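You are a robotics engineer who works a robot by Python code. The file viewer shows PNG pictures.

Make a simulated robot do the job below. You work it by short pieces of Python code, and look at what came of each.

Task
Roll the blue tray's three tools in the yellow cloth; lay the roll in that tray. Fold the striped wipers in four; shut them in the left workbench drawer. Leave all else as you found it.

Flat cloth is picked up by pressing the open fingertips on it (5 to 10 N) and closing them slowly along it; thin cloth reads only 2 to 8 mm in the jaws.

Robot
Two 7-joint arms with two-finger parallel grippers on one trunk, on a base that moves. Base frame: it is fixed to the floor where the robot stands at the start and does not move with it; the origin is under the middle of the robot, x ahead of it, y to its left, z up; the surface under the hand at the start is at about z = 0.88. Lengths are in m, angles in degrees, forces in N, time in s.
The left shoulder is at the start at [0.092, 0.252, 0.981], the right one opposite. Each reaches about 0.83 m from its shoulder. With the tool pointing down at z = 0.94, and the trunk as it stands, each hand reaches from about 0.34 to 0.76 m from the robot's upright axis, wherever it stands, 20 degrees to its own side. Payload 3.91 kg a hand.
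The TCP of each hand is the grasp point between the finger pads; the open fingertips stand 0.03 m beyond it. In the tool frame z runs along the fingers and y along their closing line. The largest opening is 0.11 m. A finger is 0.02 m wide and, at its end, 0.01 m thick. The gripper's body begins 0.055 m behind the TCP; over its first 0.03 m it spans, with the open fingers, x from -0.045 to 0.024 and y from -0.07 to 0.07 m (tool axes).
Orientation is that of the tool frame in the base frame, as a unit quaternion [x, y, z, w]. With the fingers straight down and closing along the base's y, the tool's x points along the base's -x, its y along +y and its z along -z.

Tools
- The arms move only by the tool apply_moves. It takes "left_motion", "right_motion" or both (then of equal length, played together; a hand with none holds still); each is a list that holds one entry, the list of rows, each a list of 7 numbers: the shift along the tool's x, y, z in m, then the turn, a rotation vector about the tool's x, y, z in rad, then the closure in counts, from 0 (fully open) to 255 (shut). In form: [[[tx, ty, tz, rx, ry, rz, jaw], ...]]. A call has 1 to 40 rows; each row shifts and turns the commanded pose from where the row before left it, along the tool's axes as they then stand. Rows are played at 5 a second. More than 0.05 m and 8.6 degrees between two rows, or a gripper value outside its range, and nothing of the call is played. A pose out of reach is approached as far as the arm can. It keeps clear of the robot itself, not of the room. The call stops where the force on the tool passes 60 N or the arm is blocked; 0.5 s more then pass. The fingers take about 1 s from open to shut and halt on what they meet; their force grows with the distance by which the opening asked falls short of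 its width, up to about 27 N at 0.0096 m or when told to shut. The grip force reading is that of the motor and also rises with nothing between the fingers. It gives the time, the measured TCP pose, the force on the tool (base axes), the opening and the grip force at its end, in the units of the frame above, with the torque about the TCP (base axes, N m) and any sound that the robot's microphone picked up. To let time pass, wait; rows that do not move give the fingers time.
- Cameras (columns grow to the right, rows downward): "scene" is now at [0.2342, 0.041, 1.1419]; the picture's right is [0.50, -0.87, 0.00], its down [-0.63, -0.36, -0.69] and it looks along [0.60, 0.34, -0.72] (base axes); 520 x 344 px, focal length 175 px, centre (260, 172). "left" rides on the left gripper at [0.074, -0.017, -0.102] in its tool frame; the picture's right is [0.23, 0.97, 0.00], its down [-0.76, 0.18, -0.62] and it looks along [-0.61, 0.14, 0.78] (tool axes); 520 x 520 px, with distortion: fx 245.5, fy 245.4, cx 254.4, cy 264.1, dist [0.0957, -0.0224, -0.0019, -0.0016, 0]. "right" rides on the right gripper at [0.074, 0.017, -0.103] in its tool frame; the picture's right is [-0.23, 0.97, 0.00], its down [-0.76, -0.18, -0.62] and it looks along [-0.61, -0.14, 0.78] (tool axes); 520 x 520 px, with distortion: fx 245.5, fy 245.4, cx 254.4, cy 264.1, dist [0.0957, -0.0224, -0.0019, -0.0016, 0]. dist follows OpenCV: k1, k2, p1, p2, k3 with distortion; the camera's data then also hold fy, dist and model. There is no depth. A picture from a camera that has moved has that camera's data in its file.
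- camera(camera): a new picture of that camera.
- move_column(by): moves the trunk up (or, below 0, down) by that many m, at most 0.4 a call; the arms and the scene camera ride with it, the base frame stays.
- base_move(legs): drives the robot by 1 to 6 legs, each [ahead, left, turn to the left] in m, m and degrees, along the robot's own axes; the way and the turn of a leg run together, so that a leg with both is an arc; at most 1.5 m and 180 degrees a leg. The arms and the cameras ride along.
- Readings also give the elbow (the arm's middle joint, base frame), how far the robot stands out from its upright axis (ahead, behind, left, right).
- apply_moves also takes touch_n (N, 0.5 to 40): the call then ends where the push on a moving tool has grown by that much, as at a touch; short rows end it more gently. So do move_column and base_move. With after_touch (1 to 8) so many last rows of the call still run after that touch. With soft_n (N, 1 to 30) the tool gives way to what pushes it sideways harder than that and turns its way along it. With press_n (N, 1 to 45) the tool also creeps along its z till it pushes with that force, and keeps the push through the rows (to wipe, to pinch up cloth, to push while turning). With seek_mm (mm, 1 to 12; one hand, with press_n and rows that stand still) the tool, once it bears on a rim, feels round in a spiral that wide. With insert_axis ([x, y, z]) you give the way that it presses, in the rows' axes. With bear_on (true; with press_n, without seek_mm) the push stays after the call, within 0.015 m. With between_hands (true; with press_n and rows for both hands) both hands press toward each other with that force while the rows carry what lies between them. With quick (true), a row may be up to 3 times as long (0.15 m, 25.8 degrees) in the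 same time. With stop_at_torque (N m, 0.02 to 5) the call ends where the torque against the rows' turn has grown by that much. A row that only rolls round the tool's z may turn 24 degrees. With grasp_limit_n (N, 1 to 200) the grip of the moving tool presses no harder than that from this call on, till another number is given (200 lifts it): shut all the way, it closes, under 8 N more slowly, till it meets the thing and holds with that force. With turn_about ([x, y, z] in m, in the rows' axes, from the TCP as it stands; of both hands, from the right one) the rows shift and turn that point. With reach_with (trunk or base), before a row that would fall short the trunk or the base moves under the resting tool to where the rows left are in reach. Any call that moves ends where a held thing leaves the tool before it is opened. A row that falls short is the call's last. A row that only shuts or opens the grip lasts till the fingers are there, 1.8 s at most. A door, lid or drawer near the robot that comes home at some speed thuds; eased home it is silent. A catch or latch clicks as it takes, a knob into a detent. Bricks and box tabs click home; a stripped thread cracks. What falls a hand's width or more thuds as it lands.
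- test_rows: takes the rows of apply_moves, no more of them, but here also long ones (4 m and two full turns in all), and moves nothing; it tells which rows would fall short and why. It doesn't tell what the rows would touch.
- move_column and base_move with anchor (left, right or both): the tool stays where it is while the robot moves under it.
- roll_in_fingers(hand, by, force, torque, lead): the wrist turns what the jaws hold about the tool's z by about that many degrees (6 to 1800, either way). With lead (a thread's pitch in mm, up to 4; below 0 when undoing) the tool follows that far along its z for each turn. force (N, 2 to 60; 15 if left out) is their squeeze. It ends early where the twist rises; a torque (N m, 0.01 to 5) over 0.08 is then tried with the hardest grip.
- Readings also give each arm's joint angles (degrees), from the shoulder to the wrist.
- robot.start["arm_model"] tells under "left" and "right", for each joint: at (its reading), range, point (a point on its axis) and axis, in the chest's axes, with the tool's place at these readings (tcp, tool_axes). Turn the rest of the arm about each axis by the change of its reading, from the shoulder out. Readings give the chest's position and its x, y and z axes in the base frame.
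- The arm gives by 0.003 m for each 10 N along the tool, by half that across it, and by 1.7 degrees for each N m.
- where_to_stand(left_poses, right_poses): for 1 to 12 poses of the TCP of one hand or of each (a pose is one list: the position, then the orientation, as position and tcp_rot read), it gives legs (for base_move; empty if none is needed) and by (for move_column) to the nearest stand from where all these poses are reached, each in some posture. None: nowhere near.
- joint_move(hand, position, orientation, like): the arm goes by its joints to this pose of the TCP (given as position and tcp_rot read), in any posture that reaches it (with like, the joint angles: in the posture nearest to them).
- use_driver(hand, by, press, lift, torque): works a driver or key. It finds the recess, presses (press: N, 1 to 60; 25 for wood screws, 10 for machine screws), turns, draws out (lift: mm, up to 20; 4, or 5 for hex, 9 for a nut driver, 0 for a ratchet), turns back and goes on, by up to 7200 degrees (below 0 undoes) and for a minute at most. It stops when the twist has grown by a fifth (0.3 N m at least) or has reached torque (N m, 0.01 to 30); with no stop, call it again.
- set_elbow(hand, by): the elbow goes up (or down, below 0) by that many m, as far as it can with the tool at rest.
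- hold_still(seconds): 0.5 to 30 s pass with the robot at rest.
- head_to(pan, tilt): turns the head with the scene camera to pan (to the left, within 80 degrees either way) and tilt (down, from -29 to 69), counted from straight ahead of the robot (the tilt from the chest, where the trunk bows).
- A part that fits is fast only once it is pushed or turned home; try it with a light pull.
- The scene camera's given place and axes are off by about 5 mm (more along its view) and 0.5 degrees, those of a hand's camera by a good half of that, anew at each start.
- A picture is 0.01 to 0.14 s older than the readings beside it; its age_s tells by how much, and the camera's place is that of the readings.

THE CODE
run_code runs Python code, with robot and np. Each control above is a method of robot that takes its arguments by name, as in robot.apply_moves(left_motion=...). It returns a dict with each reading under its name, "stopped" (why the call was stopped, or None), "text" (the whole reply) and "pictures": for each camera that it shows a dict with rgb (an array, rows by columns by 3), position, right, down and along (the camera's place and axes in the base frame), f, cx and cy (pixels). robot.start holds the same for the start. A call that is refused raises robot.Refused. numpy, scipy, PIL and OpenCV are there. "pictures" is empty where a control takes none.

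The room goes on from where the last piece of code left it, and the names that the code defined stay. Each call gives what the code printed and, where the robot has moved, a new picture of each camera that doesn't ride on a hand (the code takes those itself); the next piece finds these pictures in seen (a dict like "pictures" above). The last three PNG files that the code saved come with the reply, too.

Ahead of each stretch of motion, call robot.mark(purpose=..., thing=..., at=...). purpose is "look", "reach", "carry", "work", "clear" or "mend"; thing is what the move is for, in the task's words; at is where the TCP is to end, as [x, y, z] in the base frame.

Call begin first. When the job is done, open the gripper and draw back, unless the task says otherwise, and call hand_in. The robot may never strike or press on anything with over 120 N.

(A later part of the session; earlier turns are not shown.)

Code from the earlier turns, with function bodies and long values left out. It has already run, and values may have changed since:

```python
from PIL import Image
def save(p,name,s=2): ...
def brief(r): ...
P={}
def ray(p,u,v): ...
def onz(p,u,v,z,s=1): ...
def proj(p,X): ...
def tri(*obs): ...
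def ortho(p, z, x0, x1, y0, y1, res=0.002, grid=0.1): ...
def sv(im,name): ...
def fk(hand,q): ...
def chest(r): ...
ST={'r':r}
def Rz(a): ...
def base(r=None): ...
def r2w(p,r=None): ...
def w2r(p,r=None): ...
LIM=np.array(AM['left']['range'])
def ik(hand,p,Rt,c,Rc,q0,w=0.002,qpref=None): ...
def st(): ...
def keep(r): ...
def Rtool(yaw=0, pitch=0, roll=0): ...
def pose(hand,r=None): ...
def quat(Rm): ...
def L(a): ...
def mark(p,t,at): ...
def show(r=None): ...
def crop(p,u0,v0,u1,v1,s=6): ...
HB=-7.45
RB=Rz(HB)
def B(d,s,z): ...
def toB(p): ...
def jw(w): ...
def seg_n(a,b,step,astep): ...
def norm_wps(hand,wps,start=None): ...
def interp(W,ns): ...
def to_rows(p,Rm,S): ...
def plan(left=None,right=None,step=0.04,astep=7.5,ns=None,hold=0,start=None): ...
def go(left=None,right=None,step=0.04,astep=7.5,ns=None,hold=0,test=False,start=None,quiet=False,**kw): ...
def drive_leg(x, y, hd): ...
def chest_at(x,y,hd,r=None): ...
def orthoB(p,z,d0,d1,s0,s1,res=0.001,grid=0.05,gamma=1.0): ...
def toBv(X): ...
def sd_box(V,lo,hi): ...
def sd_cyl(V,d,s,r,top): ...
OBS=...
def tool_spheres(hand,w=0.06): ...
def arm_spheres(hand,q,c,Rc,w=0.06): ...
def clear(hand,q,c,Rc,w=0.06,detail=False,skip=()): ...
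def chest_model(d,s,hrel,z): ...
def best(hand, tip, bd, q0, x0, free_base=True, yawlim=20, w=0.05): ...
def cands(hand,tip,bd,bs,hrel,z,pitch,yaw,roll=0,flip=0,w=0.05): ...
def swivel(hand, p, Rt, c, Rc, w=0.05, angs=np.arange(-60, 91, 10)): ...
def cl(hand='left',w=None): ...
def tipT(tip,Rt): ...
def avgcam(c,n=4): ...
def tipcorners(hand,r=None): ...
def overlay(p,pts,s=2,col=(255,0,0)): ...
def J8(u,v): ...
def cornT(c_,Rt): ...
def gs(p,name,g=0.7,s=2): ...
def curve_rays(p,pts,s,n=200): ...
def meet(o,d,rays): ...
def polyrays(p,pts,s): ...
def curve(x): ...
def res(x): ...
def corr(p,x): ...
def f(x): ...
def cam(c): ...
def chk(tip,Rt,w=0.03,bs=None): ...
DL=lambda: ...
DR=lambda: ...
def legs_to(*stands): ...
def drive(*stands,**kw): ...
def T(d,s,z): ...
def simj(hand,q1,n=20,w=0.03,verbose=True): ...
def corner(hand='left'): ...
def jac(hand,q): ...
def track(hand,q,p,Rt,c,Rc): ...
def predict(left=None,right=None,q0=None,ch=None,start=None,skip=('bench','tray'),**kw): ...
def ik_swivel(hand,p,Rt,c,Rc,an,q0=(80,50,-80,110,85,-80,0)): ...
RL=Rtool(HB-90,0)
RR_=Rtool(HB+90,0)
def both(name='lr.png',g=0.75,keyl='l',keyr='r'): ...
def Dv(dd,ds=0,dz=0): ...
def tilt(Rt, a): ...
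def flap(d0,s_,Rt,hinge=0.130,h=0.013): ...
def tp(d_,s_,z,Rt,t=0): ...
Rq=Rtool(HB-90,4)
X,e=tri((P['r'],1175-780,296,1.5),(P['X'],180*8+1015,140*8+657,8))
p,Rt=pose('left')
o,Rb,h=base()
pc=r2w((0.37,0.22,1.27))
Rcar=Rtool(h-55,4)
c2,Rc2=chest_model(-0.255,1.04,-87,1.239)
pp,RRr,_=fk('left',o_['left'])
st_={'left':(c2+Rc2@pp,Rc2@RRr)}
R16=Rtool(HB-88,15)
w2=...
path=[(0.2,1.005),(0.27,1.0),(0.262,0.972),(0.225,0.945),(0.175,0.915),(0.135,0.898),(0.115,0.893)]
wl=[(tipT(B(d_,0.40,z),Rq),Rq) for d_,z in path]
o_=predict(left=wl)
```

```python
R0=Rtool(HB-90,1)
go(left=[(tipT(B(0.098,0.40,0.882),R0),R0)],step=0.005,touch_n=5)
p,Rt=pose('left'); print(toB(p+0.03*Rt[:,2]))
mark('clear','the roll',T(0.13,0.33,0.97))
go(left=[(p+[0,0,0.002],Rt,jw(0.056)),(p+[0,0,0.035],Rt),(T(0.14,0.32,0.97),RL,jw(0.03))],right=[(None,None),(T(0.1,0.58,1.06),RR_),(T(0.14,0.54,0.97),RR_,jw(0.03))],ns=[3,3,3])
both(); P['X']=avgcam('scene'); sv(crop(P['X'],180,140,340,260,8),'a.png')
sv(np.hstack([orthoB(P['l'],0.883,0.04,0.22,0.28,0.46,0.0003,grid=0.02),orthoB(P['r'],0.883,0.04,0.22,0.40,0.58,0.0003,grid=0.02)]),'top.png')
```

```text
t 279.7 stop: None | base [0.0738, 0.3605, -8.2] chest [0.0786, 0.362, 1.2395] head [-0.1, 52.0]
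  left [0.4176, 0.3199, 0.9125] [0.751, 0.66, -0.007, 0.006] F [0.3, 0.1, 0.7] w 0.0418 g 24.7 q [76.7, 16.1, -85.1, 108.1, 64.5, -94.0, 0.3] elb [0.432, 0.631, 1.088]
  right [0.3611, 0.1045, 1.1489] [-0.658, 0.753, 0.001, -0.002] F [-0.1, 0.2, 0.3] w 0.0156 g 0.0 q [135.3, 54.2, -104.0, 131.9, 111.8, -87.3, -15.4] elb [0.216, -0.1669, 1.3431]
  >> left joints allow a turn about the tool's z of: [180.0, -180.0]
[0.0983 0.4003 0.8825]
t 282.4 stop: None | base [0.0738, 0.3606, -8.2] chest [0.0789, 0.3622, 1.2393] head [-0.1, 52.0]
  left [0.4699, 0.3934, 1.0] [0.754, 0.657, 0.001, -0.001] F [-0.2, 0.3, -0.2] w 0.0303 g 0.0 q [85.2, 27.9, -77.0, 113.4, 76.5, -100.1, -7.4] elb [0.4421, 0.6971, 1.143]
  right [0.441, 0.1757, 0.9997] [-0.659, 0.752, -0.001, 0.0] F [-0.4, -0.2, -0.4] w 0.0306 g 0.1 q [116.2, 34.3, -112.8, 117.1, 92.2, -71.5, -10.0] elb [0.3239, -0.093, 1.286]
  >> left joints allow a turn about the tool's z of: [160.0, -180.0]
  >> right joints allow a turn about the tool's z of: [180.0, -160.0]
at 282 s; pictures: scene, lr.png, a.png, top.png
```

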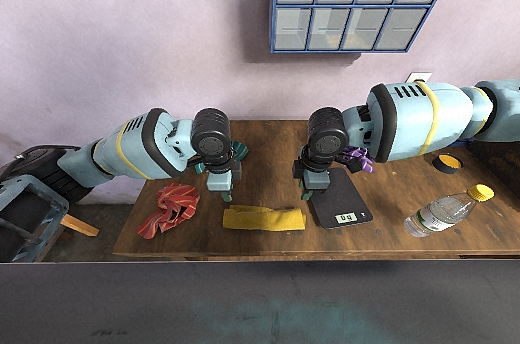

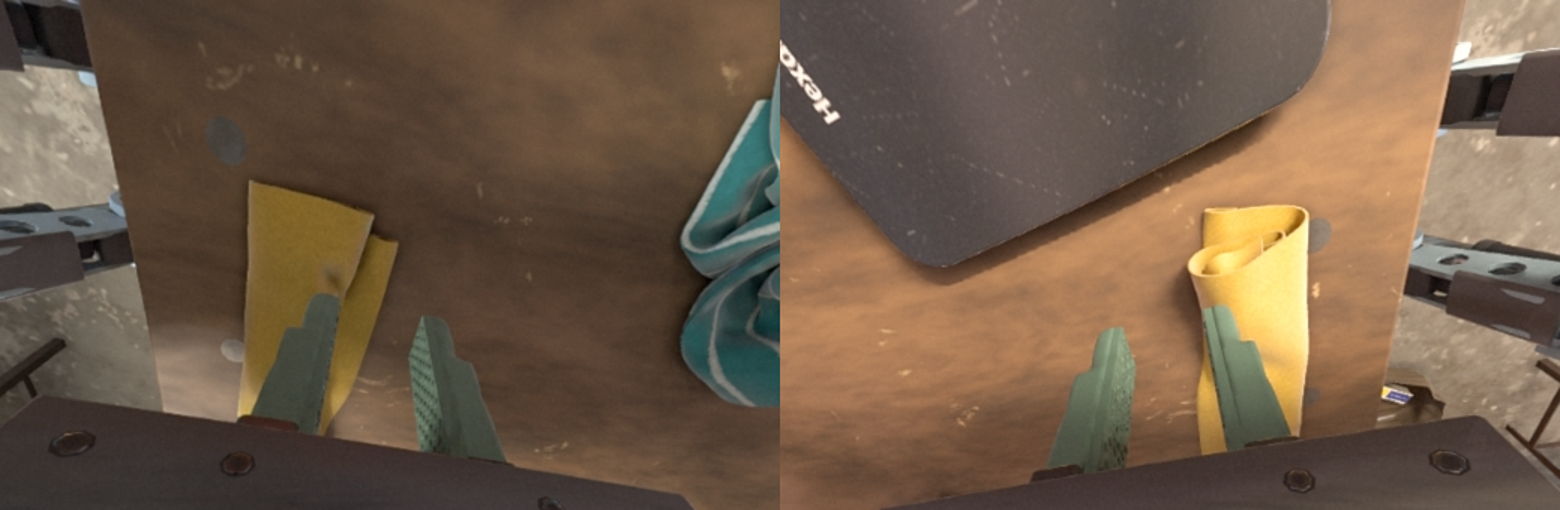

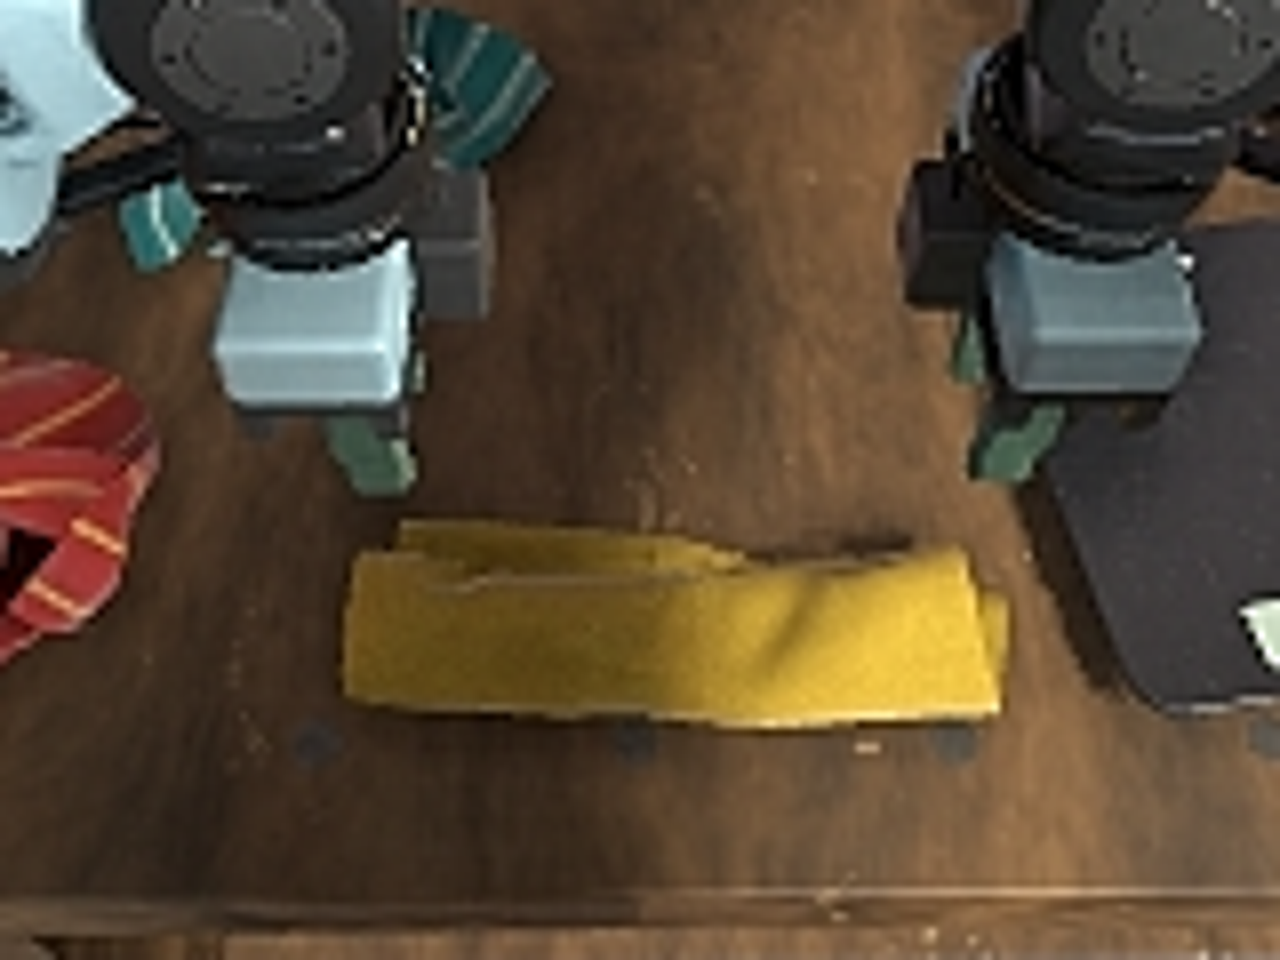

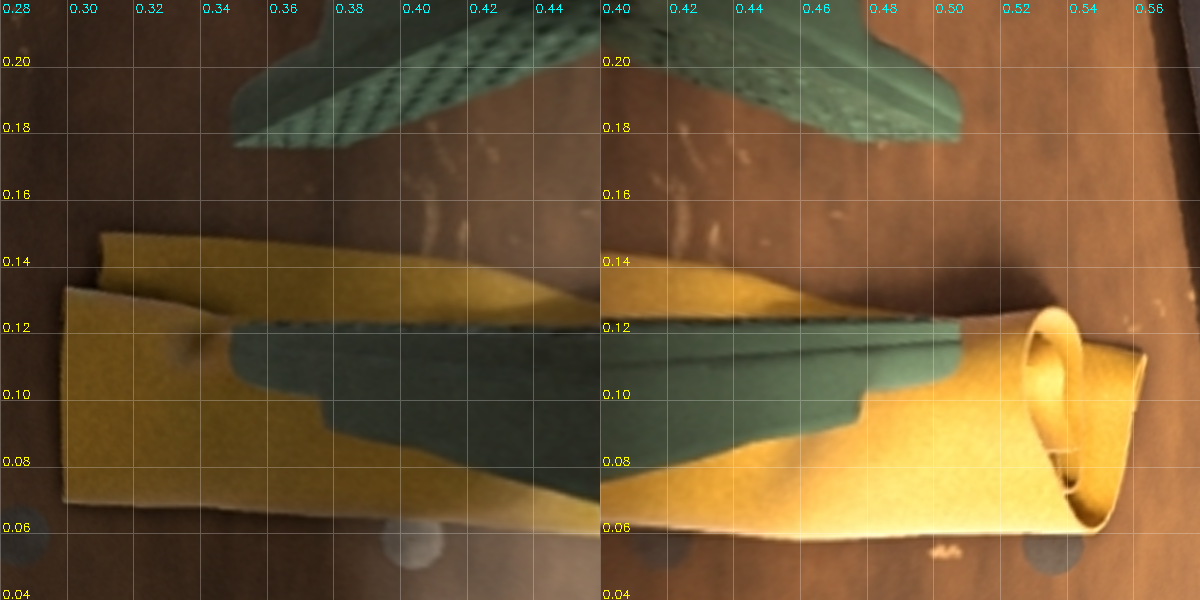

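```python
Rq=Rtool(HB-90,5)
mark('reach','the roll',tipT(B(0.10,0.403,0.881),Rq))
wl=[(tipT(B(0.11,0.38,0.94),Rq),Rq,jw(0.096)),(tipT(B(0.102,0.403,0.915),Rq),Rq),(tipT(B(0.102,0.403,0.889),Rq),Rq)]
wr=[(T(0.11,0.60,1.07),RR_),(T(0.08,0.64,1.15),RR_),(T(0.07,0.66,1.19),RR_)]
o_=predict(left=wl,right=wr)
go(left=wl,right=wr,ns=[4,3,2],quiet=True)
P['l']=cam('left'); gs(P['l'],'c1.png',0.8)
p,Rt=pose('left')
go(left=[(None,None),(p+Dv(-0.003),None,255)],ns=[6,16],hold=2,press_n=7); cl()
P['l']=cam('left'); gs(P['l'],'left.png',0.8)
```

```text
pred left q [ 77.  18. -84. 110.  65. -91.  -1.] elb [0.071 0.077 1.089] clear (0.285, {}) err 0.0 limit (16, 6) minj6 91
  pred right q [ 143.   59. -100.  126.  120.  -98.  -24.] elb [-0.075  0.927  1.354] clear (0.124, {}) err 0.0 limit (16, 4) minj6 74
t 290.8 stop: None | base [0.0738, 0.3605, -8.2] chest [0.0778, 0.362, 1.2399] head [-0.1, 52.0]
  left [0.4181, 0.3172, 0.9077] [0.751, 0.659, -0.031, 0.026] F [-0.4, 1.2, 8.1] w 0.0252 g 26.2 q [75.0, 17.7, -84.3, 108.6, 63.5, -90.5, -1.1] elb [0.428, 0.6409, 1.083]
  right [0.3554, 0.0648, 1.2207] [-0.661, 0.75, 0.001, 0.0] F [0.0, 0.0, -0.1] w 0.0306 g 0.1 q [141.8, 59.6, -99.2, 125.9, 120.0, -98.1, -23.8] elb [0.178, -0.181, 1.352]
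  >> left joints allow a turn about the tool's z of: [180.0, -190.0]
  !! left off by [ 0.0005 -0.0018 -0.0108]
  TCP [0.0991 0.4023 0.9077] elb [0.067  0.0801 1.083 ] base [-0.2479  0.4041  0.    ] -0.7 {'bench': (0.031, 18)}
at 291 s; pictures: scene, c1.png, left.png
```

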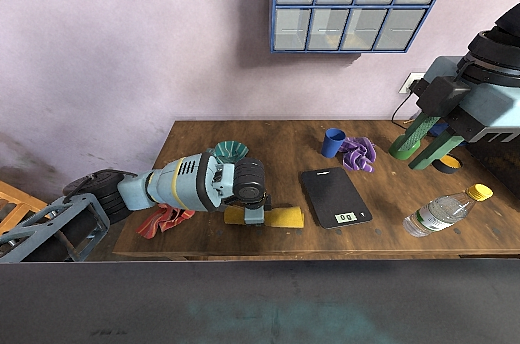

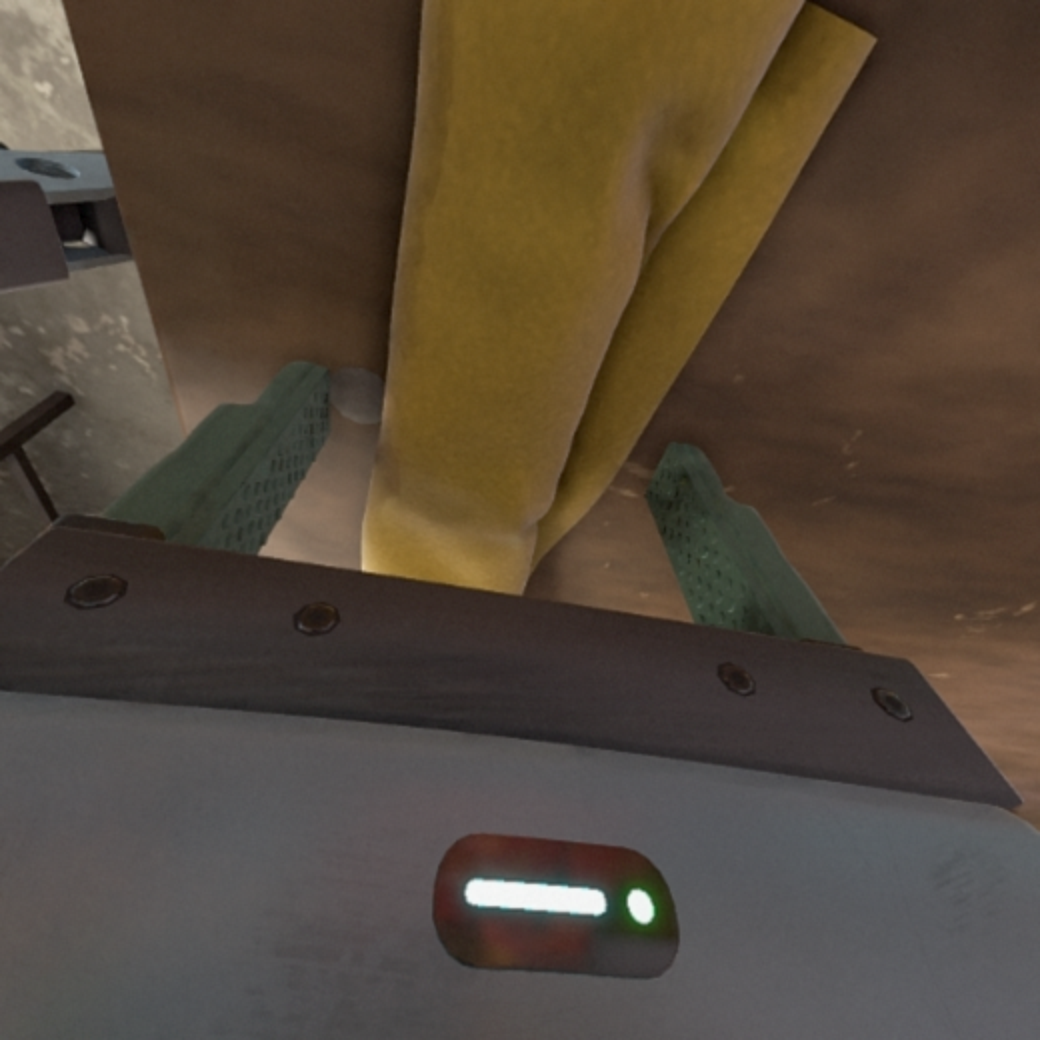

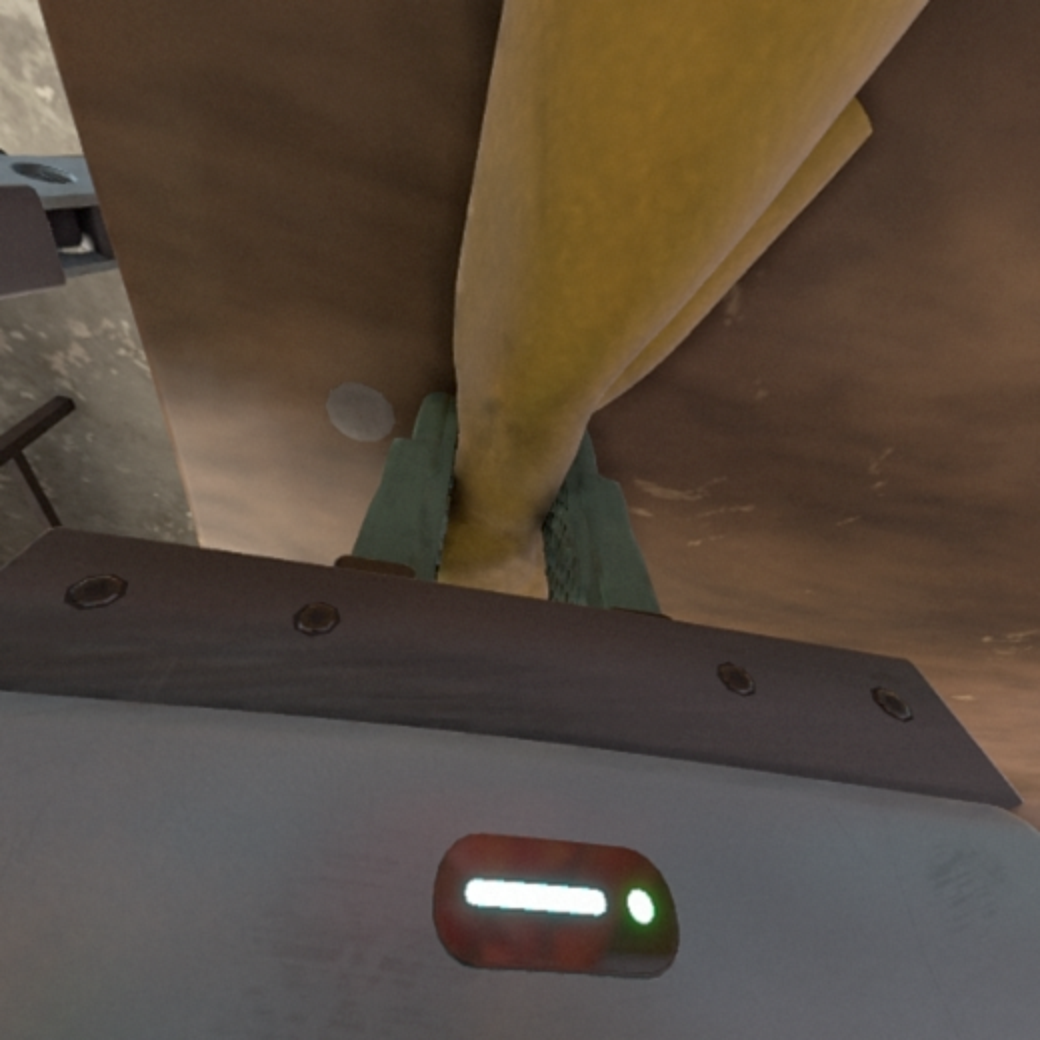

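```python
import inspect
print(OBS)
show()
```

```text
{'oven': <function <lambda> at 0x7f21e4848180>, 'ovhandle': <function <lambda> at 0x7f21e4be1260>, 'plate': <function <lambda> at 0x7f21e4be1300>, 'wall': <function <lambda> at 0x7f21e4be1120>, 'oil': <function <lambda> at 0x7f21e4be3a60>, 'tin': <function <lambda> at 0x7f21e4be14e0>, 'bottle': <function <lambda> at 0x7f21e4be1580>, 'cup': <function <lambda> at 0x7f21e4be1620>, 'cab': <function <lambda> at 0x7f21e4be16c0>, 'plug': <function <lambda> at 0x7f21e4be39c0>, 'bench': <function <lambda> at 0x7f21e4be1800>, 'tray': <function <lambda> at 0x7f21e45d3240>, 'spout': <function <lambda> at 0x7f21e4be1440>}
t 290.8 stop: None | base [0.0738, 0.3605, -8.2] chest [0.0778, 0.362, 1.2399] head [-0.1, 52.0]
  left [0.4181, 0.3172, 0.9077] [0.751, 0.659, -0.031, 0.026] F [-0.4, 1.2, 8.1] w 0.0252 g 26.2 q [75.0, 17.7, -84.3, 108.6, 63.5, -90.5, -1.1] elb [0.428, 0.6409, 1.083]
  right [0.3554, 0.0648, 1.2207] [-0.661, 0.75, 0.001, 0.0] F [0.0, 0.0, -0.1] w 0.0306 g 0.1 q [141.8, 59.6, -99.2, 125.9, 120.0, -98.1, -23.8] elb [0.178, -0.181, 1.352]
  >> left joints allow a turn about the tool's z of: [180.0, -190.0]
at 291 s; pictures: none, as the robot has not moved
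```

```python
p0,Rq_=pose('left')
mark('carry','roll of tools in the yellow cloth',B(0.099,0.402,1.0))
r=go(left=[(p0+np.array([0,0,0.02]),Rq_,255),(p0+np.array([0,0,0.09]),Rq_,255)],ns=[5,6],hold=2)
P['s']=cam('scene'); both('lr.png')
sv(crop(P['s'],160,60,400,260,4),'s.png')
```

```text
t 293.9 stop: None | base [0.0738, 0.3605, -8.2] chest [0.0782, 0.3619, 1.2398] head [-0.1, 52.0]
  left [0.4181, 0.3182, 0.9951] [0.75, 0.66, -0.031, 0.027] F [-0.1, 0.1, -2.5] w 0.0248 g 25.2 q [81.8, 16.9, -77.1, 113.5, 72.9, -98.9, 2.8] elb [0.445, 0.6348, 1.1208]
  right [0.3558, 0.0646, 1.2205] [-0.661, 0.75, 0.001, 0.0] F [-0.2, 0.1, -0.4] w 0.0306 g 0.1 q [141.9, 59.6, -99.2, 125.9, 120.0, -98.1, -23.8] elb [0.178, -0.181, 1.352]
  >> left joints allow a turn about the tool's z of: [180.0, -170.0]
at 294 s; pictures: scene, lr.png, s.png
```

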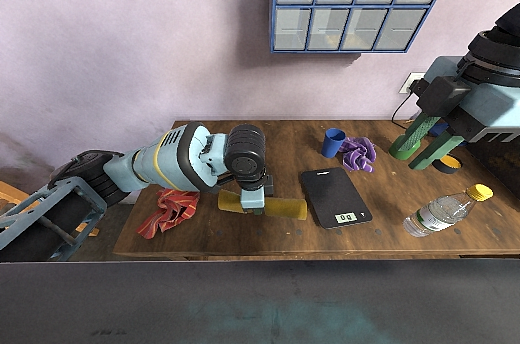

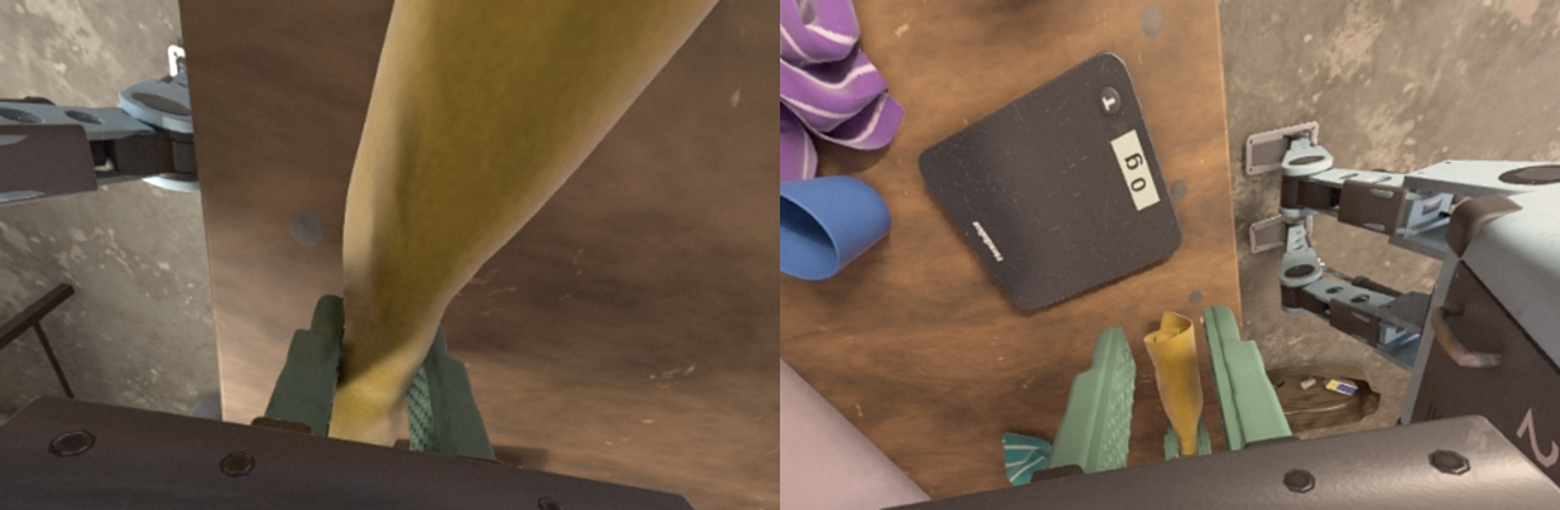

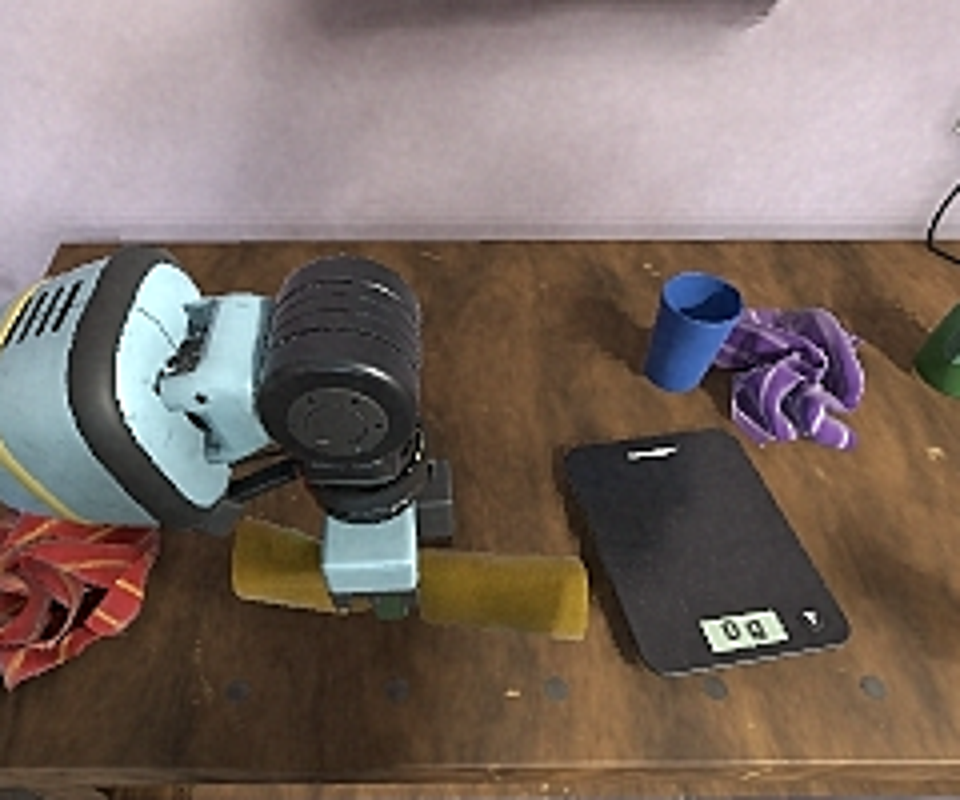

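```python
P['r']=avgcam('right')
sv(crop(P['r'],215,180,305,320,8),'r.png')
sv(np.array(Image.fromarray(P['l']['rgb']).resize((1040,1040),Image.BICUBIC)),'l.png')
pt=pose('left')[0]
for z in (0.975,0.99):
    print(z,[toB(onz(P['s'],u,v,z)).round(3) for u,v in [(160+233/4,60+560/4),(160+588/4,60+600/4),(160+588/4,60+558/4),(160+585/4,60+638/4)]])
print(toB(pt))
```

```text
0.975 [array([0.114, 0.29 , 0.975]), array([0.081, 0.531, 0.975]), array([0.113, 0.537, 0.975]), array([0.055, 0.525, 0.975])]
0.99 [array([0.106, 0.293, 0.99 ]), array([0.074, 0.527, 0.99 ]), array([0.105, 0.532, 0.99 ]), array([0.049, 0.52 , 0.99 ])]
[0.099  0.4014 0.9951]
at 294 s; pictures: r.png, l.png
```

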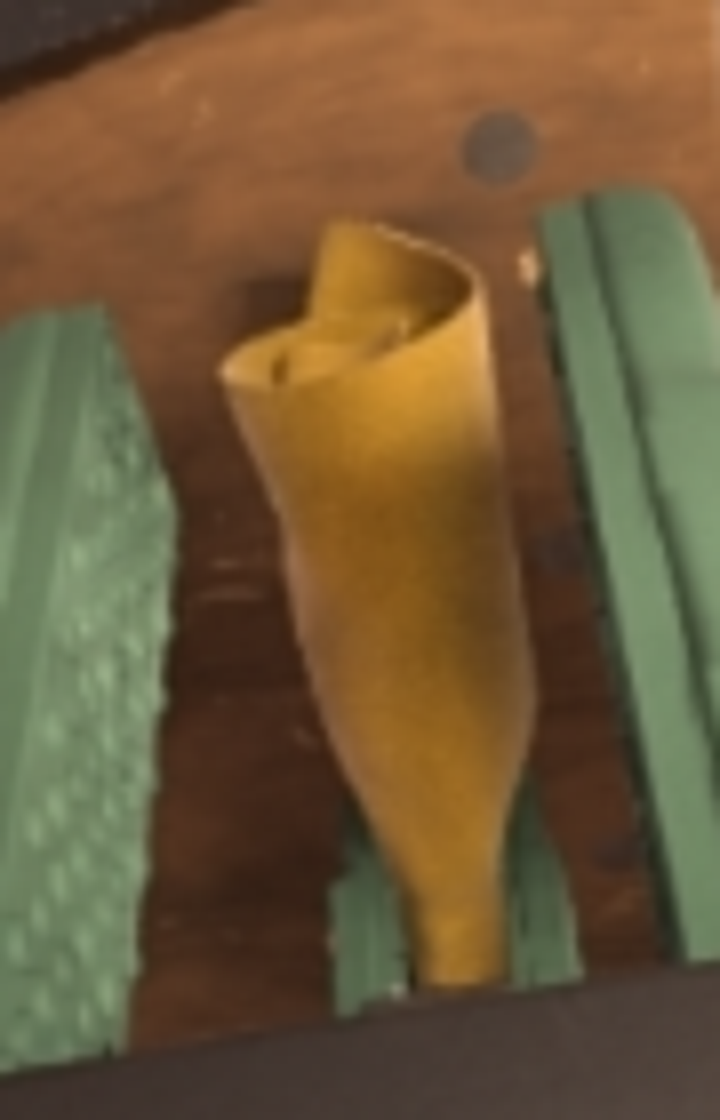

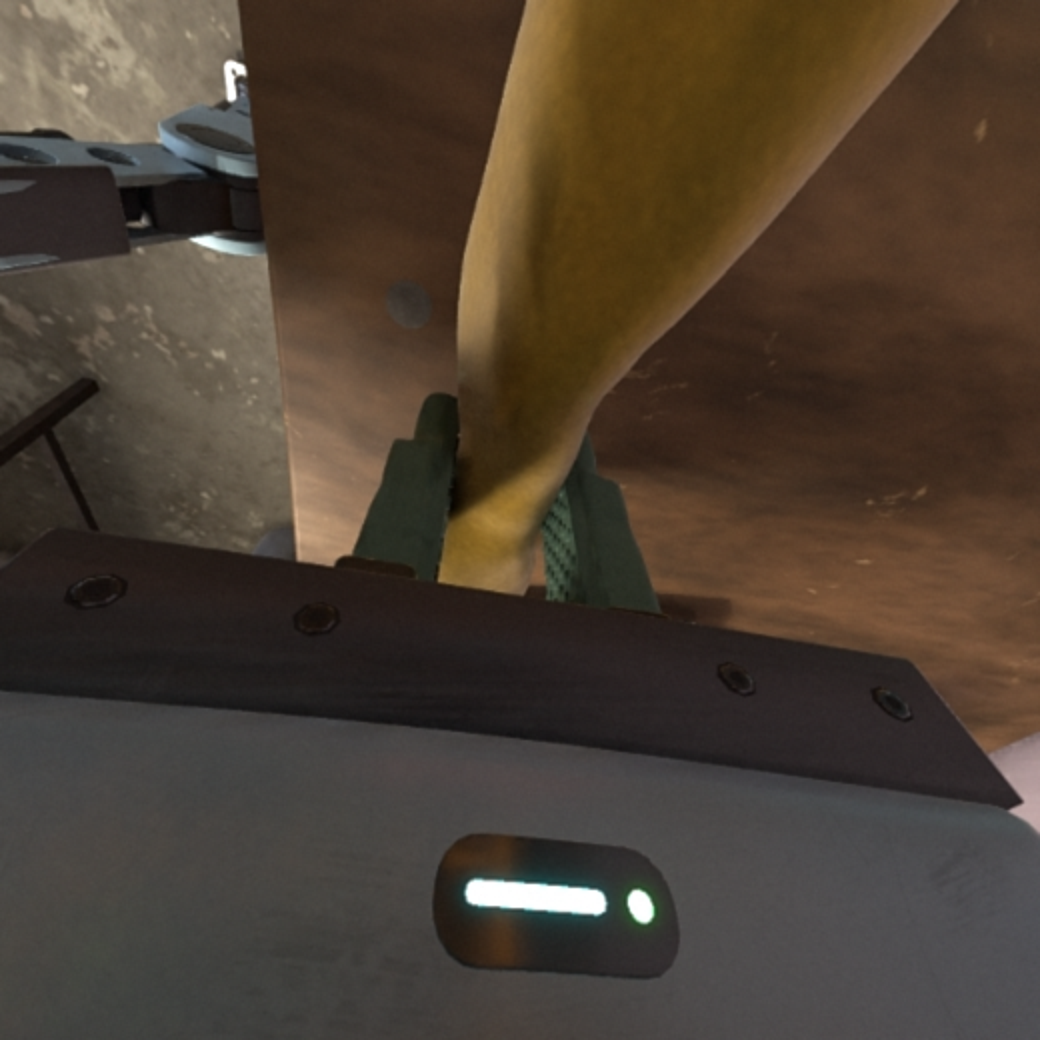

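```python
for k,v in P.items():
    if isinstance(v,dict) and 'position' in v:
        print(k,v['rgb'].shape[:2],toB(v['position']).round(2),(RB.T@np.array(v['along'])).round(2))
print(LIM)
```

```text
a (344, 520) [-0.04  0.8   1.16] [ 0.7  -0.41 -0.59]
b (344, 520) [-0.05  0.68  1.17] [ 0.57  0.67 -0.48]
c (344, 520) [-0.17  0.69  1.44] [ 0.57  0.67 -0.48]
cl (520, 520) [-0.03  0.28  1.26] [ 0.58  0.22 -0.78]
cr (520, 520) [0.01 0.69 1.33] [ 0.62 -0.06 -0.78]
d (344, 520) [-0.2   0.85  1.43] [ 0.31 -0.76 -0.57]
e (344, 520) [-0.23  0.67  1.45] [ 0.04  0.9  -0.42]
f (344, 520) [-0.53  0.79  1.45] [-0.84 -0.33 -0.42]
fl (520, 520) [-0.96  0.77  1.27] [-0.44  0.44 -0.78]
fr (520, 520) [-0.61  0.57  1.33] [-0.2   0.6  -0.78]
g (344, 520) [-0.53  0.7   1.46] [-0.78  0.52 -0.34]
h (344, 520) [-0.54  0.77  1.44] [-0.85 -0.17 -0.5 ]
i (344, 520) [-0.76  0.4   1.43] [-0.14 -0.77 -0.62]
il (520, 520) [-0.58  0.68  1.11] [-0.02 -0.89 -0.45]
ir (520, 520) [-1.04  0.59  1.11] [-0.3  -0.84 -0.45]
j (344, 520) [-0.62  0.33  1.43] [ 0.71 -0.33 -0.62]
jl (520, 520) [-0.3   0.22  1.11] [ 0.86 -0.25 -0.45]
jr (520, 520) [-0.51  0.65  1.11] [ 0.74 -0.5  -0.45]
k (344, 520) [-0.62  0.33  1.43] [ 0.71 -0.34 -0.62]
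kl (520, 520) [-0.36  0.08  1.36] [ 0.8 -0.  -0.6]
m (344, 520) [-0.32  1.18  1.43] [ 0.07 -0.78 -0.62]
ml (520, 520) [0.03 1.28 1.36] [ 0.41 -0.69 -0.59]
mr (520, 520) [-0.54  1.44  1.11] [-0.06 -0.89 -0.45]
n (520, 520) [0.43 1.25 1.32] [ 0.27 -0.7  -0.66]
o (520, 520) [-0.39  1.39  1.14] [ 0.06 -0.45 -0.89]
p (520, 520) [0.48 1.16 1.18] [ 0.14 -0.97 -0.21]
q (344, 520) [-0.18  1.12  1.42] [ 0.73 -0.21 -0.64]
r (520, 520) [0.06 0.74 1.32] [ 0.14  0.61 -0.78]
s (344, 520) [-0.13  0.4   1.41] [ 0.62 -0.01 -0.79]
t (520, 520) [0.48 1.15 0.97] [ 0.15 -0.9  -0.4 ]
u (520, 520) [0.47 1.11 0.98] [ 0.14 -0.86 -0.49]
v (520, 520) [0.48 1.18 1.06] [ 0.13 -0.96 -0.24]
w (520, 520) [0.48 1.22 0.99] [ 0.2  -0.95 -0.24]
x (520, 520) [0.48 1.23 0.95] [ 0.19 -0.95 -0.24]
y (520, 520) [0.47 1.16 1.12] [ 0.2  -0.95 -0.24]
A (344, 520) [-0.15  0.47  1.41] [ 0.62 -0.01 -0.79]
Al (520, 520) [-0.09  0.    1.27] [ 0.89 -0.27 -0.37]
Ar (520, 520) [-0.02  0.73  1.32] [ 0.69 -0.03 -0.73]
B (520, 520) [0.21 0.32 1.01] [-0.14 -0.61 -0.78]
C (520, 520) [0.2  0.25 1.01] [-0.14 -0.61 -0.78]
D (344, 520) [-0.15  0.47  1.41] [ 0.62 -0.01 -0.79]
E (520, 520) [0.11 0.28 0.97] [ 0.14 -0.96 -0.24]
F (520, 520) [0.11 0.28 1.01] [ 0.14 -0.96 -0.24]
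G (344, 520) [-0.15  0.47  1.41] [ 0.62 -0.01 -0.79]
H (520, 520) [0.49 1.2  1.05] [ 0.26 -0.94 -0.2 ]
I (520, 520) [0.5  1.24 0.95] [ 0.26 -0.94 -0.2 ]
J (520, 520) [0.39 1.14 1.27] [ 0.14 -0.96 -0.24]
K (520, 520) [0.14 0.24 0.97] [ 0.14 -0.97 -0.2 ]
L (520, 520) [0.14 0.23 1.  ] [ 0.14 -0.97 -0.19]
M (344, 520) [-0.52  0.23  1.41] [ 0.04 -0.61 -0.79]
N (520, 520) [0.48 1.17 1.04] [ 0.09 -0.96 -0.27]
O (520, 520) [0.47 1.21 0.97] [ 0.08 -0.95 -0.28]
Q (520, 520) [0.47 1.21 0.96] [ 0.15 -0.95 -0.27]
R (520, 520) [0.39 1.14 1.27] [ 0.14 -0.96 -0.24]
S (520, 520) [0.08 0.32 0.99] [ 0.14 -0.93 -0.34]
T (520, 520) [0.11 0.3  1.02] [ 0.14 -0.84 -0.53]
U (520, 520) [0.11 0.3  0.99] [ 0.14 -0.84 -0.52]
V (520, 520) [0.13 0.27 1.07] [ 0.15 -0.84 -0.52]
W (344, 520) [-0.12  0.4   1.41] [ 0.62 -0.01 -0.79]
Wl (520, 520) [0.06 0.25 1.15] [ 0.14 -0.61 -0.78]
Wr (520, 520) [0.05 0.68 1.23] [ 0.14  0.61 -0.78]
l1 (520, 520) [0.04 0.28 1.02] [ 0.14 -0.61 -0.78]
r1 (520, 520) [0.04 0.59 1.02] [ 0.14  0.61 -0.78]
l (520, 520) [0.08 0.32 1.09] [ 0.14 -0.67 -0.73]
X (344, 520) [-0.12  0.4   1.41] [ 0.62 -0.01 -0.79]
[[ -66.  170.]
 [ -23.  147.]
 [-147.  147.]
 [   2.  144.]
 [-164.  164.]
 [-115.  115.]
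 [-172.  172.]]
at 294 s; pictures: none, as the robot has not moved
```

```python
a=np.vstack([np.hstack([P['i']['rgb'],P['m']['rgb']]),np.hstack([P['h']['rgb'],P['M']['rgb']])])
sv(np.array(Image.fromarray(a).resize((1560,1032),Image.BICUBIC)),'old.png')
def simbase(hand,q,p,Rt,st0,st1,z=1.24,n=30,anchor=True,w=0.03):
    m=(9,None); em=0; lm=(999,0)
    for t in np.linspace(0,1,n):
        st=np.array(st0)*(1-t)+np.array(st1)*t; c,Rc=chest_model(*st,z)
        if anchor: q,e=track(hand,q,p,Rt,c,Rc); em=max(em,e)
        d=clear(hand,q,c,Rc,w,skip=('bench','tray')).min()
        if d<m[0]: m=(round(float(d),3),clear(hand,q,c,Rc,w,True,skip=('bench','tray')),round(t,2))
        mar=np.minimum(q-LIM[:,0],LIM[:,1]-q)
        if mar.min()<lm[0]: lm=(round(float(mar.min())),int(mar.argmin())+1)
    pp,RR,pts=fk(hand,q)
    print('  base sim',hand,q.round(0),'tcp',toB(c+Rc@pp).round(3),'elb',toB(c+Rc@pts[3]).round(3),m,round(em,4),lm)
    return q,c+Rc@pp,Rc@RR
st0=(-0.248,0.404,-0.7)
for (dd,ss,zz,ro) in [(0.30,0.52,1.17,0),(0.30,0.52,1.17,15),(0.33,0.55,1.16,10)]:
    print(dd,ss,zz,ro)
    Rc1=Rtool(HB-90,8,ro)
    o=predict(left=[(B(dd,ss,zz),Rc1,255)])
    q,p,Rt=simbase('left',o['left'],B(dd,ss,zz),Rc1,st0,(-0.255,0.42,-87))
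    q,p,Rt=simbase('left',q,None,None,(-0.255,0.42,-87),(-0.255,1.04,-87),anchor=False)
print(RB.T@Rtool(HB-90,0,15)[:,2])
```

```text
0.3 0.52 1.17 0
  pred left q [111. -20. -67.  26.  80. -99. -42.] elb [0.075 0.295 1.286] clear (0.083, {}) err 0.0002 limit (3, 2) minj6 99
  base sim left [ 93. 137. -62. 129. 110. -93.  -7.] tcp [0.3  0.52 1.17] elb [0.233 0.2   1.289] (0.082, {}, np.float64(0.69)) 0.0001 (4, 2)
  base sim left [ 93. 137. -62. 129. 110. -93.  -7.] tcp [0.3  1.14 1.17] elb [0.233 0.82  1.289] (0.051, {'bottle': (0.051, 24)}, np.float64(0.69)) 0 (10, 2)
0.3 0.52 1.17 15
  pred left q [107. -10. -70.  55.  71. -94. -26.] elb [0.098 0.241 1.263] clear (0.102, {}) err 0.0001 limit (13, 2) minj6 94
  base sim left [ 98. 137. -61. 138.  96. -96.   1.] tcp [0.3  0.52 1.17] elb [0.234 0.197 1.27 ] (0.102, {}, np.float64(1.0)) 0.0 (6, 4)
  base sim left [ 98. 137. -61. 138.  96. -96.   1.] tcp [0.3  1.14 1.17] elb [0.234 0.817 1.27 ] (0.051, {'bottle': (0.051, 24)}, np.float64(0.69)) 0 (6, 4)
0.33 0.55 1.16 10
  pred left q [118. -16. -98.  37. 105. -82. -35.] elb [0.079 0.275 1.31 ] clear (0.078, {}) err 0.0244 limit (7, 2) minj6 82
  base sim left [ 125.  124.  -78.  129.   89. -114.   -1.] tcp [0.33 0.55 1.16] elb [0.281 0.263 1.181] (0.065, {}, np.float64(0.03)) 0.0213 (1, 6)
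  base sim left [ 125.  124.  -78.  129.   89. -114.   -1.] tcp [0.33 1.17 1.16] elb [0.281 0.883 1.181] (0.047, {'spout': (0.047, 28)}, np.float64(1.0)) 0 (1, 6)
[ 0.2588 -0.     -0.9659]
at 294 s; pictures: old.png
```

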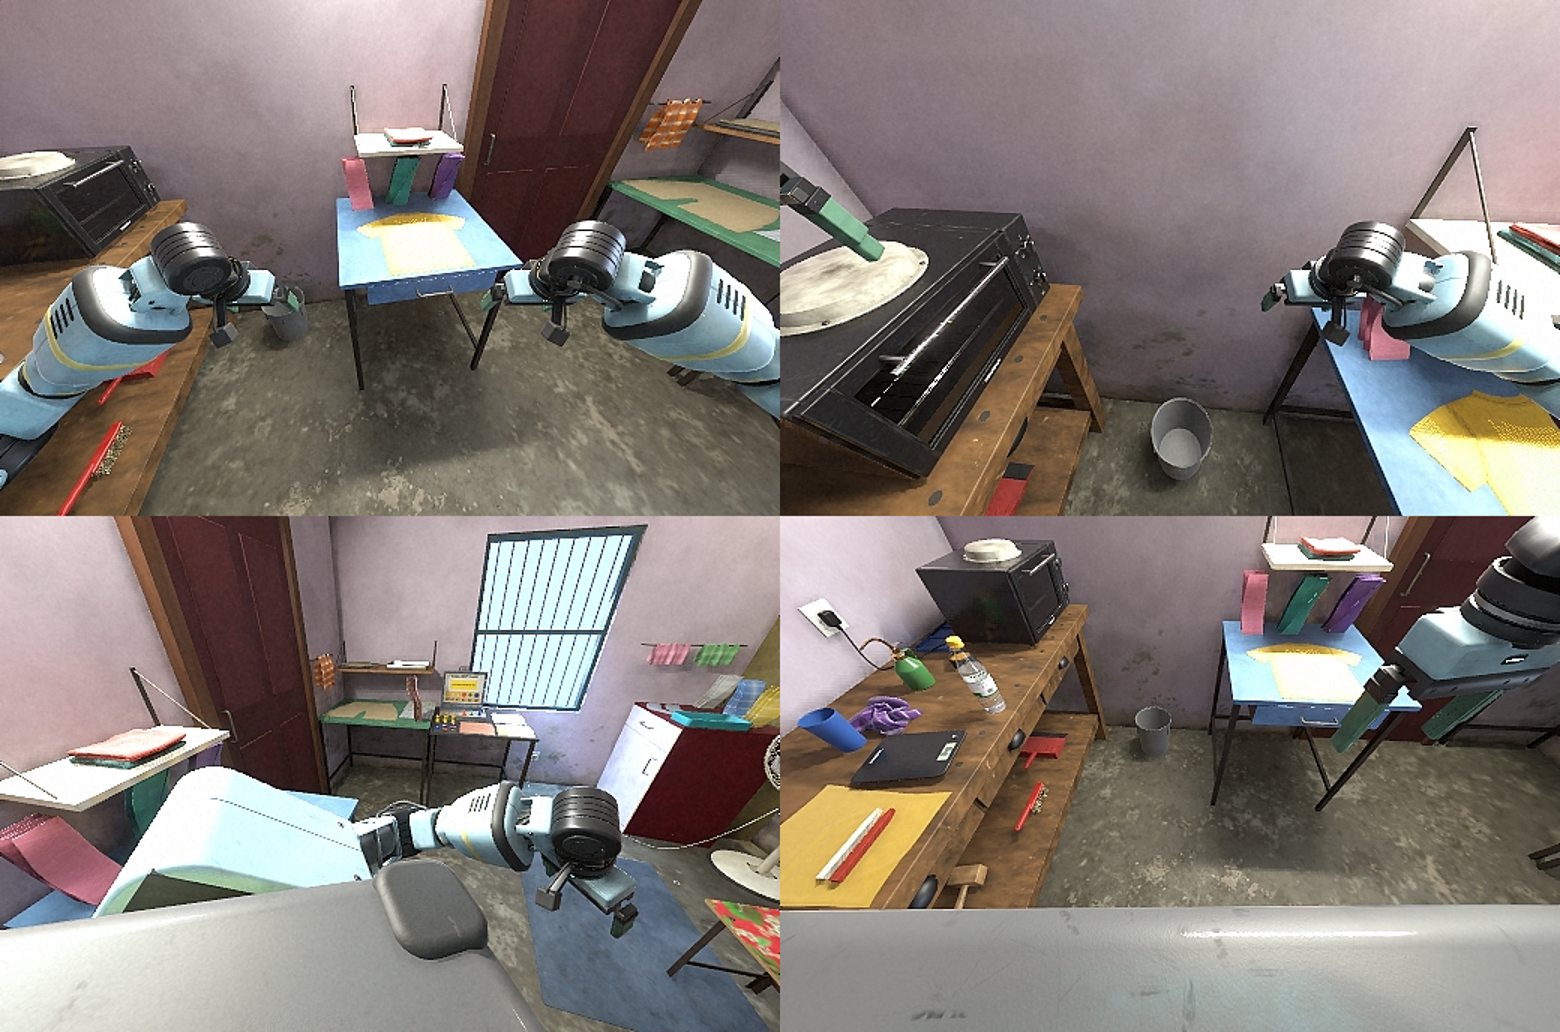

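```python
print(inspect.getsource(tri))
e=tri((P['r'],215+355/8,180+310/8,1),(P['s'],160+586/4,60+598/4,1)); print(e)
try: print(toB(e[0] if isinstance(e,tuple) else e))
except Exception as ex: print(ex)
for (dd,ss,zz,ro,sb) in [(0.31,0.48,1.16,10,0.40),(0.30,0.47,1.16,10,0.36),(0.32,0.47,1.15,5,0.38)]:
    print(dd,ss,zz,ro,sb)
    Rc1=Rtool(HB-88,8,ro)
    o=predict(left=[(B(dd,ss,zz),Rc1,255)])
    q,p,Rt=simbase('left',o['left'],B(dd,ss,zz),Rc1,st0,(-0.255,sb,-87))
    q,p,Rt=simbase('left',q,None,None,(-0.255,sb,-87),(-0.255,1.04,-87),anchor=False)
    ch=chest_model(-0.255,1.04,-87,1.24)
    for pit in (8,14,20):
        W=[(B(0.47,1.17,1.14),Rtool(HB-86,pit,8),255),(tipT(B(0.50,1.30,1.0),Rtool(HB-84,pit,4)),Rtool(HB-84,pit,4),255),(tipT(B(0.497,1.345,0.89),Rtool(HB-84,pit,0)),Rtool(HB-84,pit,0),255)]
        predict(left=W,q0={'left':q},ch=ch,start={'left':(p,Rt,255)})
```

```text
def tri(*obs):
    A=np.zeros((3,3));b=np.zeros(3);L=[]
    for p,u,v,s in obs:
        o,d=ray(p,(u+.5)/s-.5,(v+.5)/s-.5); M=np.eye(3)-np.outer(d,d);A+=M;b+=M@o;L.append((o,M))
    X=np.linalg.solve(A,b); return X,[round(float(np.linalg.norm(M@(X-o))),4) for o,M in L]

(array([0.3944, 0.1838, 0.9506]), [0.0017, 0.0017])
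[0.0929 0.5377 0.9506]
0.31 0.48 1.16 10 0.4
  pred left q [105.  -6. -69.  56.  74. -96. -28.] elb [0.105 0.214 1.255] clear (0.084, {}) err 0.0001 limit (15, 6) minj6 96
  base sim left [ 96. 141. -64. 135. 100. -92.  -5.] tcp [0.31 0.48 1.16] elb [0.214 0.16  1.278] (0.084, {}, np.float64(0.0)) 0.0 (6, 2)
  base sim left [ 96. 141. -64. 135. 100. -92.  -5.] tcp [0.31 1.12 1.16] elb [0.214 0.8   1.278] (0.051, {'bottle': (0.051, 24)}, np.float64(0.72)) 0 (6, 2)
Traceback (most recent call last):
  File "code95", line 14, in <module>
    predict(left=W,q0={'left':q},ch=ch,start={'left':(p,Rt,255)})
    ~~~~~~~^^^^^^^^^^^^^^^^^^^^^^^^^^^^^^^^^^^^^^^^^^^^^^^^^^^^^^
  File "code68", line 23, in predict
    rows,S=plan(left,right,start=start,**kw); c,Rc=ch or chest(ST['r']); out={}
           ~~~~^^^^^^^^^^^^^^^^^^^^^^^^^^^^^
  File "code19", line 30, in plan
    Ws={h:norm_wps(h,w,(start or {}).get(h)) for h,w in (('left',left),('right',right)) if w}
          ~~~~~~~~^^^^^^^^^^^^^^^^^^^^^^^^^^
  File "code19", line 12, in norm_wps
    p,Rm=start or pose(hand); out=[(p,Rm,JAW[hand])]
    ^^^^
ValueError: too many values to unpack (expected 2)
at 294 s; pictures: none, as the robot has not moved
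```

```python
for (dd,ss,zz,ro,sb) in [(0.31,0.47,1.17,10,0.38)]:
    Rc1=Rtool(HB-88,12,ro)
    o=predict(left=[(B(dd,ss,zz),Rc1,255)])
    q,p,Rt=simbase('left',o['left'],B(dd,ss,zz),Rc1,st0,(-0.255,sb,-87))
    for sT in (1.0,1.04):
        q2,p,Rt=simbase('left',q,None,None,(-0.255,sb,-87),(-0.255,sT,-87),anchor=False)
        ch=chest_model(-0.255,sT,-87,1.24)
        for pit in (10,15,20):
            W=[(B(0.47,1.16,1.14),Rtool(HB-86,pit,8),255),(tipT(B(0.50,1.30,1.0),Rtool(HB-86,pit,4)),Rtool(HB-86,pit,4),255),(tipT(B(0.497,1.345,0.89),Rtool(HB-86,pit,0)),Rtool(HB-86,pit,0),255)]
            predict(left=W,q0={'left':q2},ch=ch,start={'left':(p,Rt)})
```

```text
pred left q [104.  -2. -67.  60.  75. -95. -27.] elb [0.109 0.193 1.251] clear (0.085, {}) err 0.0 limit (16, 6) minj6 95
  base sim left [ 96. 142. -63. 134. 101. -89.  -5.] tcp [0.31 0.47 1.17] elb [0.212 0.139 1.28 ] (0.085, {}, np.float64(1.0)) 0.0 (5, 2)
  base sim left [ 96. 142. -63. 134. 101. -89.  -5.] tcp [0.31 1.09 1.17] elb [0.212 0.759 1.28 ] (0.051, {'bottle': (0.051, 24)}, np.float64(0.76)) 0 (5, 2)
  pred left q [ 79.  81. -86.  57. 104. -62. -27.] elb [0.326 1.067 1.204] clear (-0.001, {'oven': (-0.001, 19), 'wall': (0.05, 4)}) err 0.0001 limit (9, 2) minj6 62
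  pred left q [ 83.  85. -94.  61. 108. -55. -28.] elb [0.329 1.051 1.212] clear (0.007, {'oven': (0.007, 19), 'wall': (0.051, 4)}) err 0.0001 limit (9, 2) minj6 55
  pred left q [  89.   87. -102.   64.  113.  -48.  -31.] elb [0.331 1.036 1.218] clear (0.016, {'oven': (0.016, 0)}) err 0.0001 limit (9, 2) minj6 48
  base sim left [ 96. 142. -63. 134. 101. -89.  -5.] tcp [0.31 1.13 1.17] elb [0.212 0.799 1.28 ] (0.051, {'bottle': (0.051, 24)}, np.float64(0.72)) 0 (5, 2)
  pred left q [ 84.  88. -96.  65. 106. -58. -27.] elb [0.331 1.07  1.22 ] clear (0.0, {'oven': (0.0, 19), 'wall': (0.05, 4)}) err 0.0 limit (8, 2) minj6 58
  pred left q [  90.   91. -103.   68.  109.  -52.  -29.] elb [0.332 1.054 1.224] clear (0.008, {'oven': (0.008, 19), 'wall': (0.051, 4)}) err 0.0 limit (8, 2) minj6 52
  pred left q [  96.   94. -111.   71.  112.  -47.  -31.] elb [0.332 1.039 1.224] clear (0.016, {'oven': (0.016, 0)}) err 0.0001 limit (7, 2) minj6 47
at 294 s; pictures: none, as the robot has not moved
```

```python
Rc1=Rtool(HB-88,13,8)
mark('carry','roll of tools in the yellow cloth',B(0.31,0.47,1.17))
r=go(left=[(B(0.31,0.47,1.17),Rc1,255)],ns=[12])
if not r['stopped'] and r['left_gripper_width']>0.018:
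    r=drive((-0.258,0.38,-87),anchor='left'); cl('left')
P['l']=cam('left'); save(P['l'],'l.png',2)
```

```text
t 296.9 stop: None | base [0.0738, 0.3605, -8.2] chest [0.0783, 0.3617, 1.2398] head [-0.1, 52.0]
  left [0.6186, 0.2237, 1.1696] [0.727, 0.674, -0.039, 0.127] F [-0.8, 0.3, -2.4] w 0.0172 g 27.0 q [103.5, -2.4, -64.9, 58.6, 75.7, -96.0, -28.1] elb [0.4549, 0.5219, 1.2479]
  right [0.3559, 0.0645, 1.2203] [-0.661, 0.75, 0.002, 0.0] F [-0.2, 0.0, -0.1] w 0.0306 g 0.1 q [141.8, 59.6, -99.2, 125.9, 120.0, -98.1, -23.8] elb [0.178, -0.181, 1.352]
  >> left joints allow a turn about the tool's z of: [140.0, -200.0]
at 297 s; pictures: scene, l.png
```

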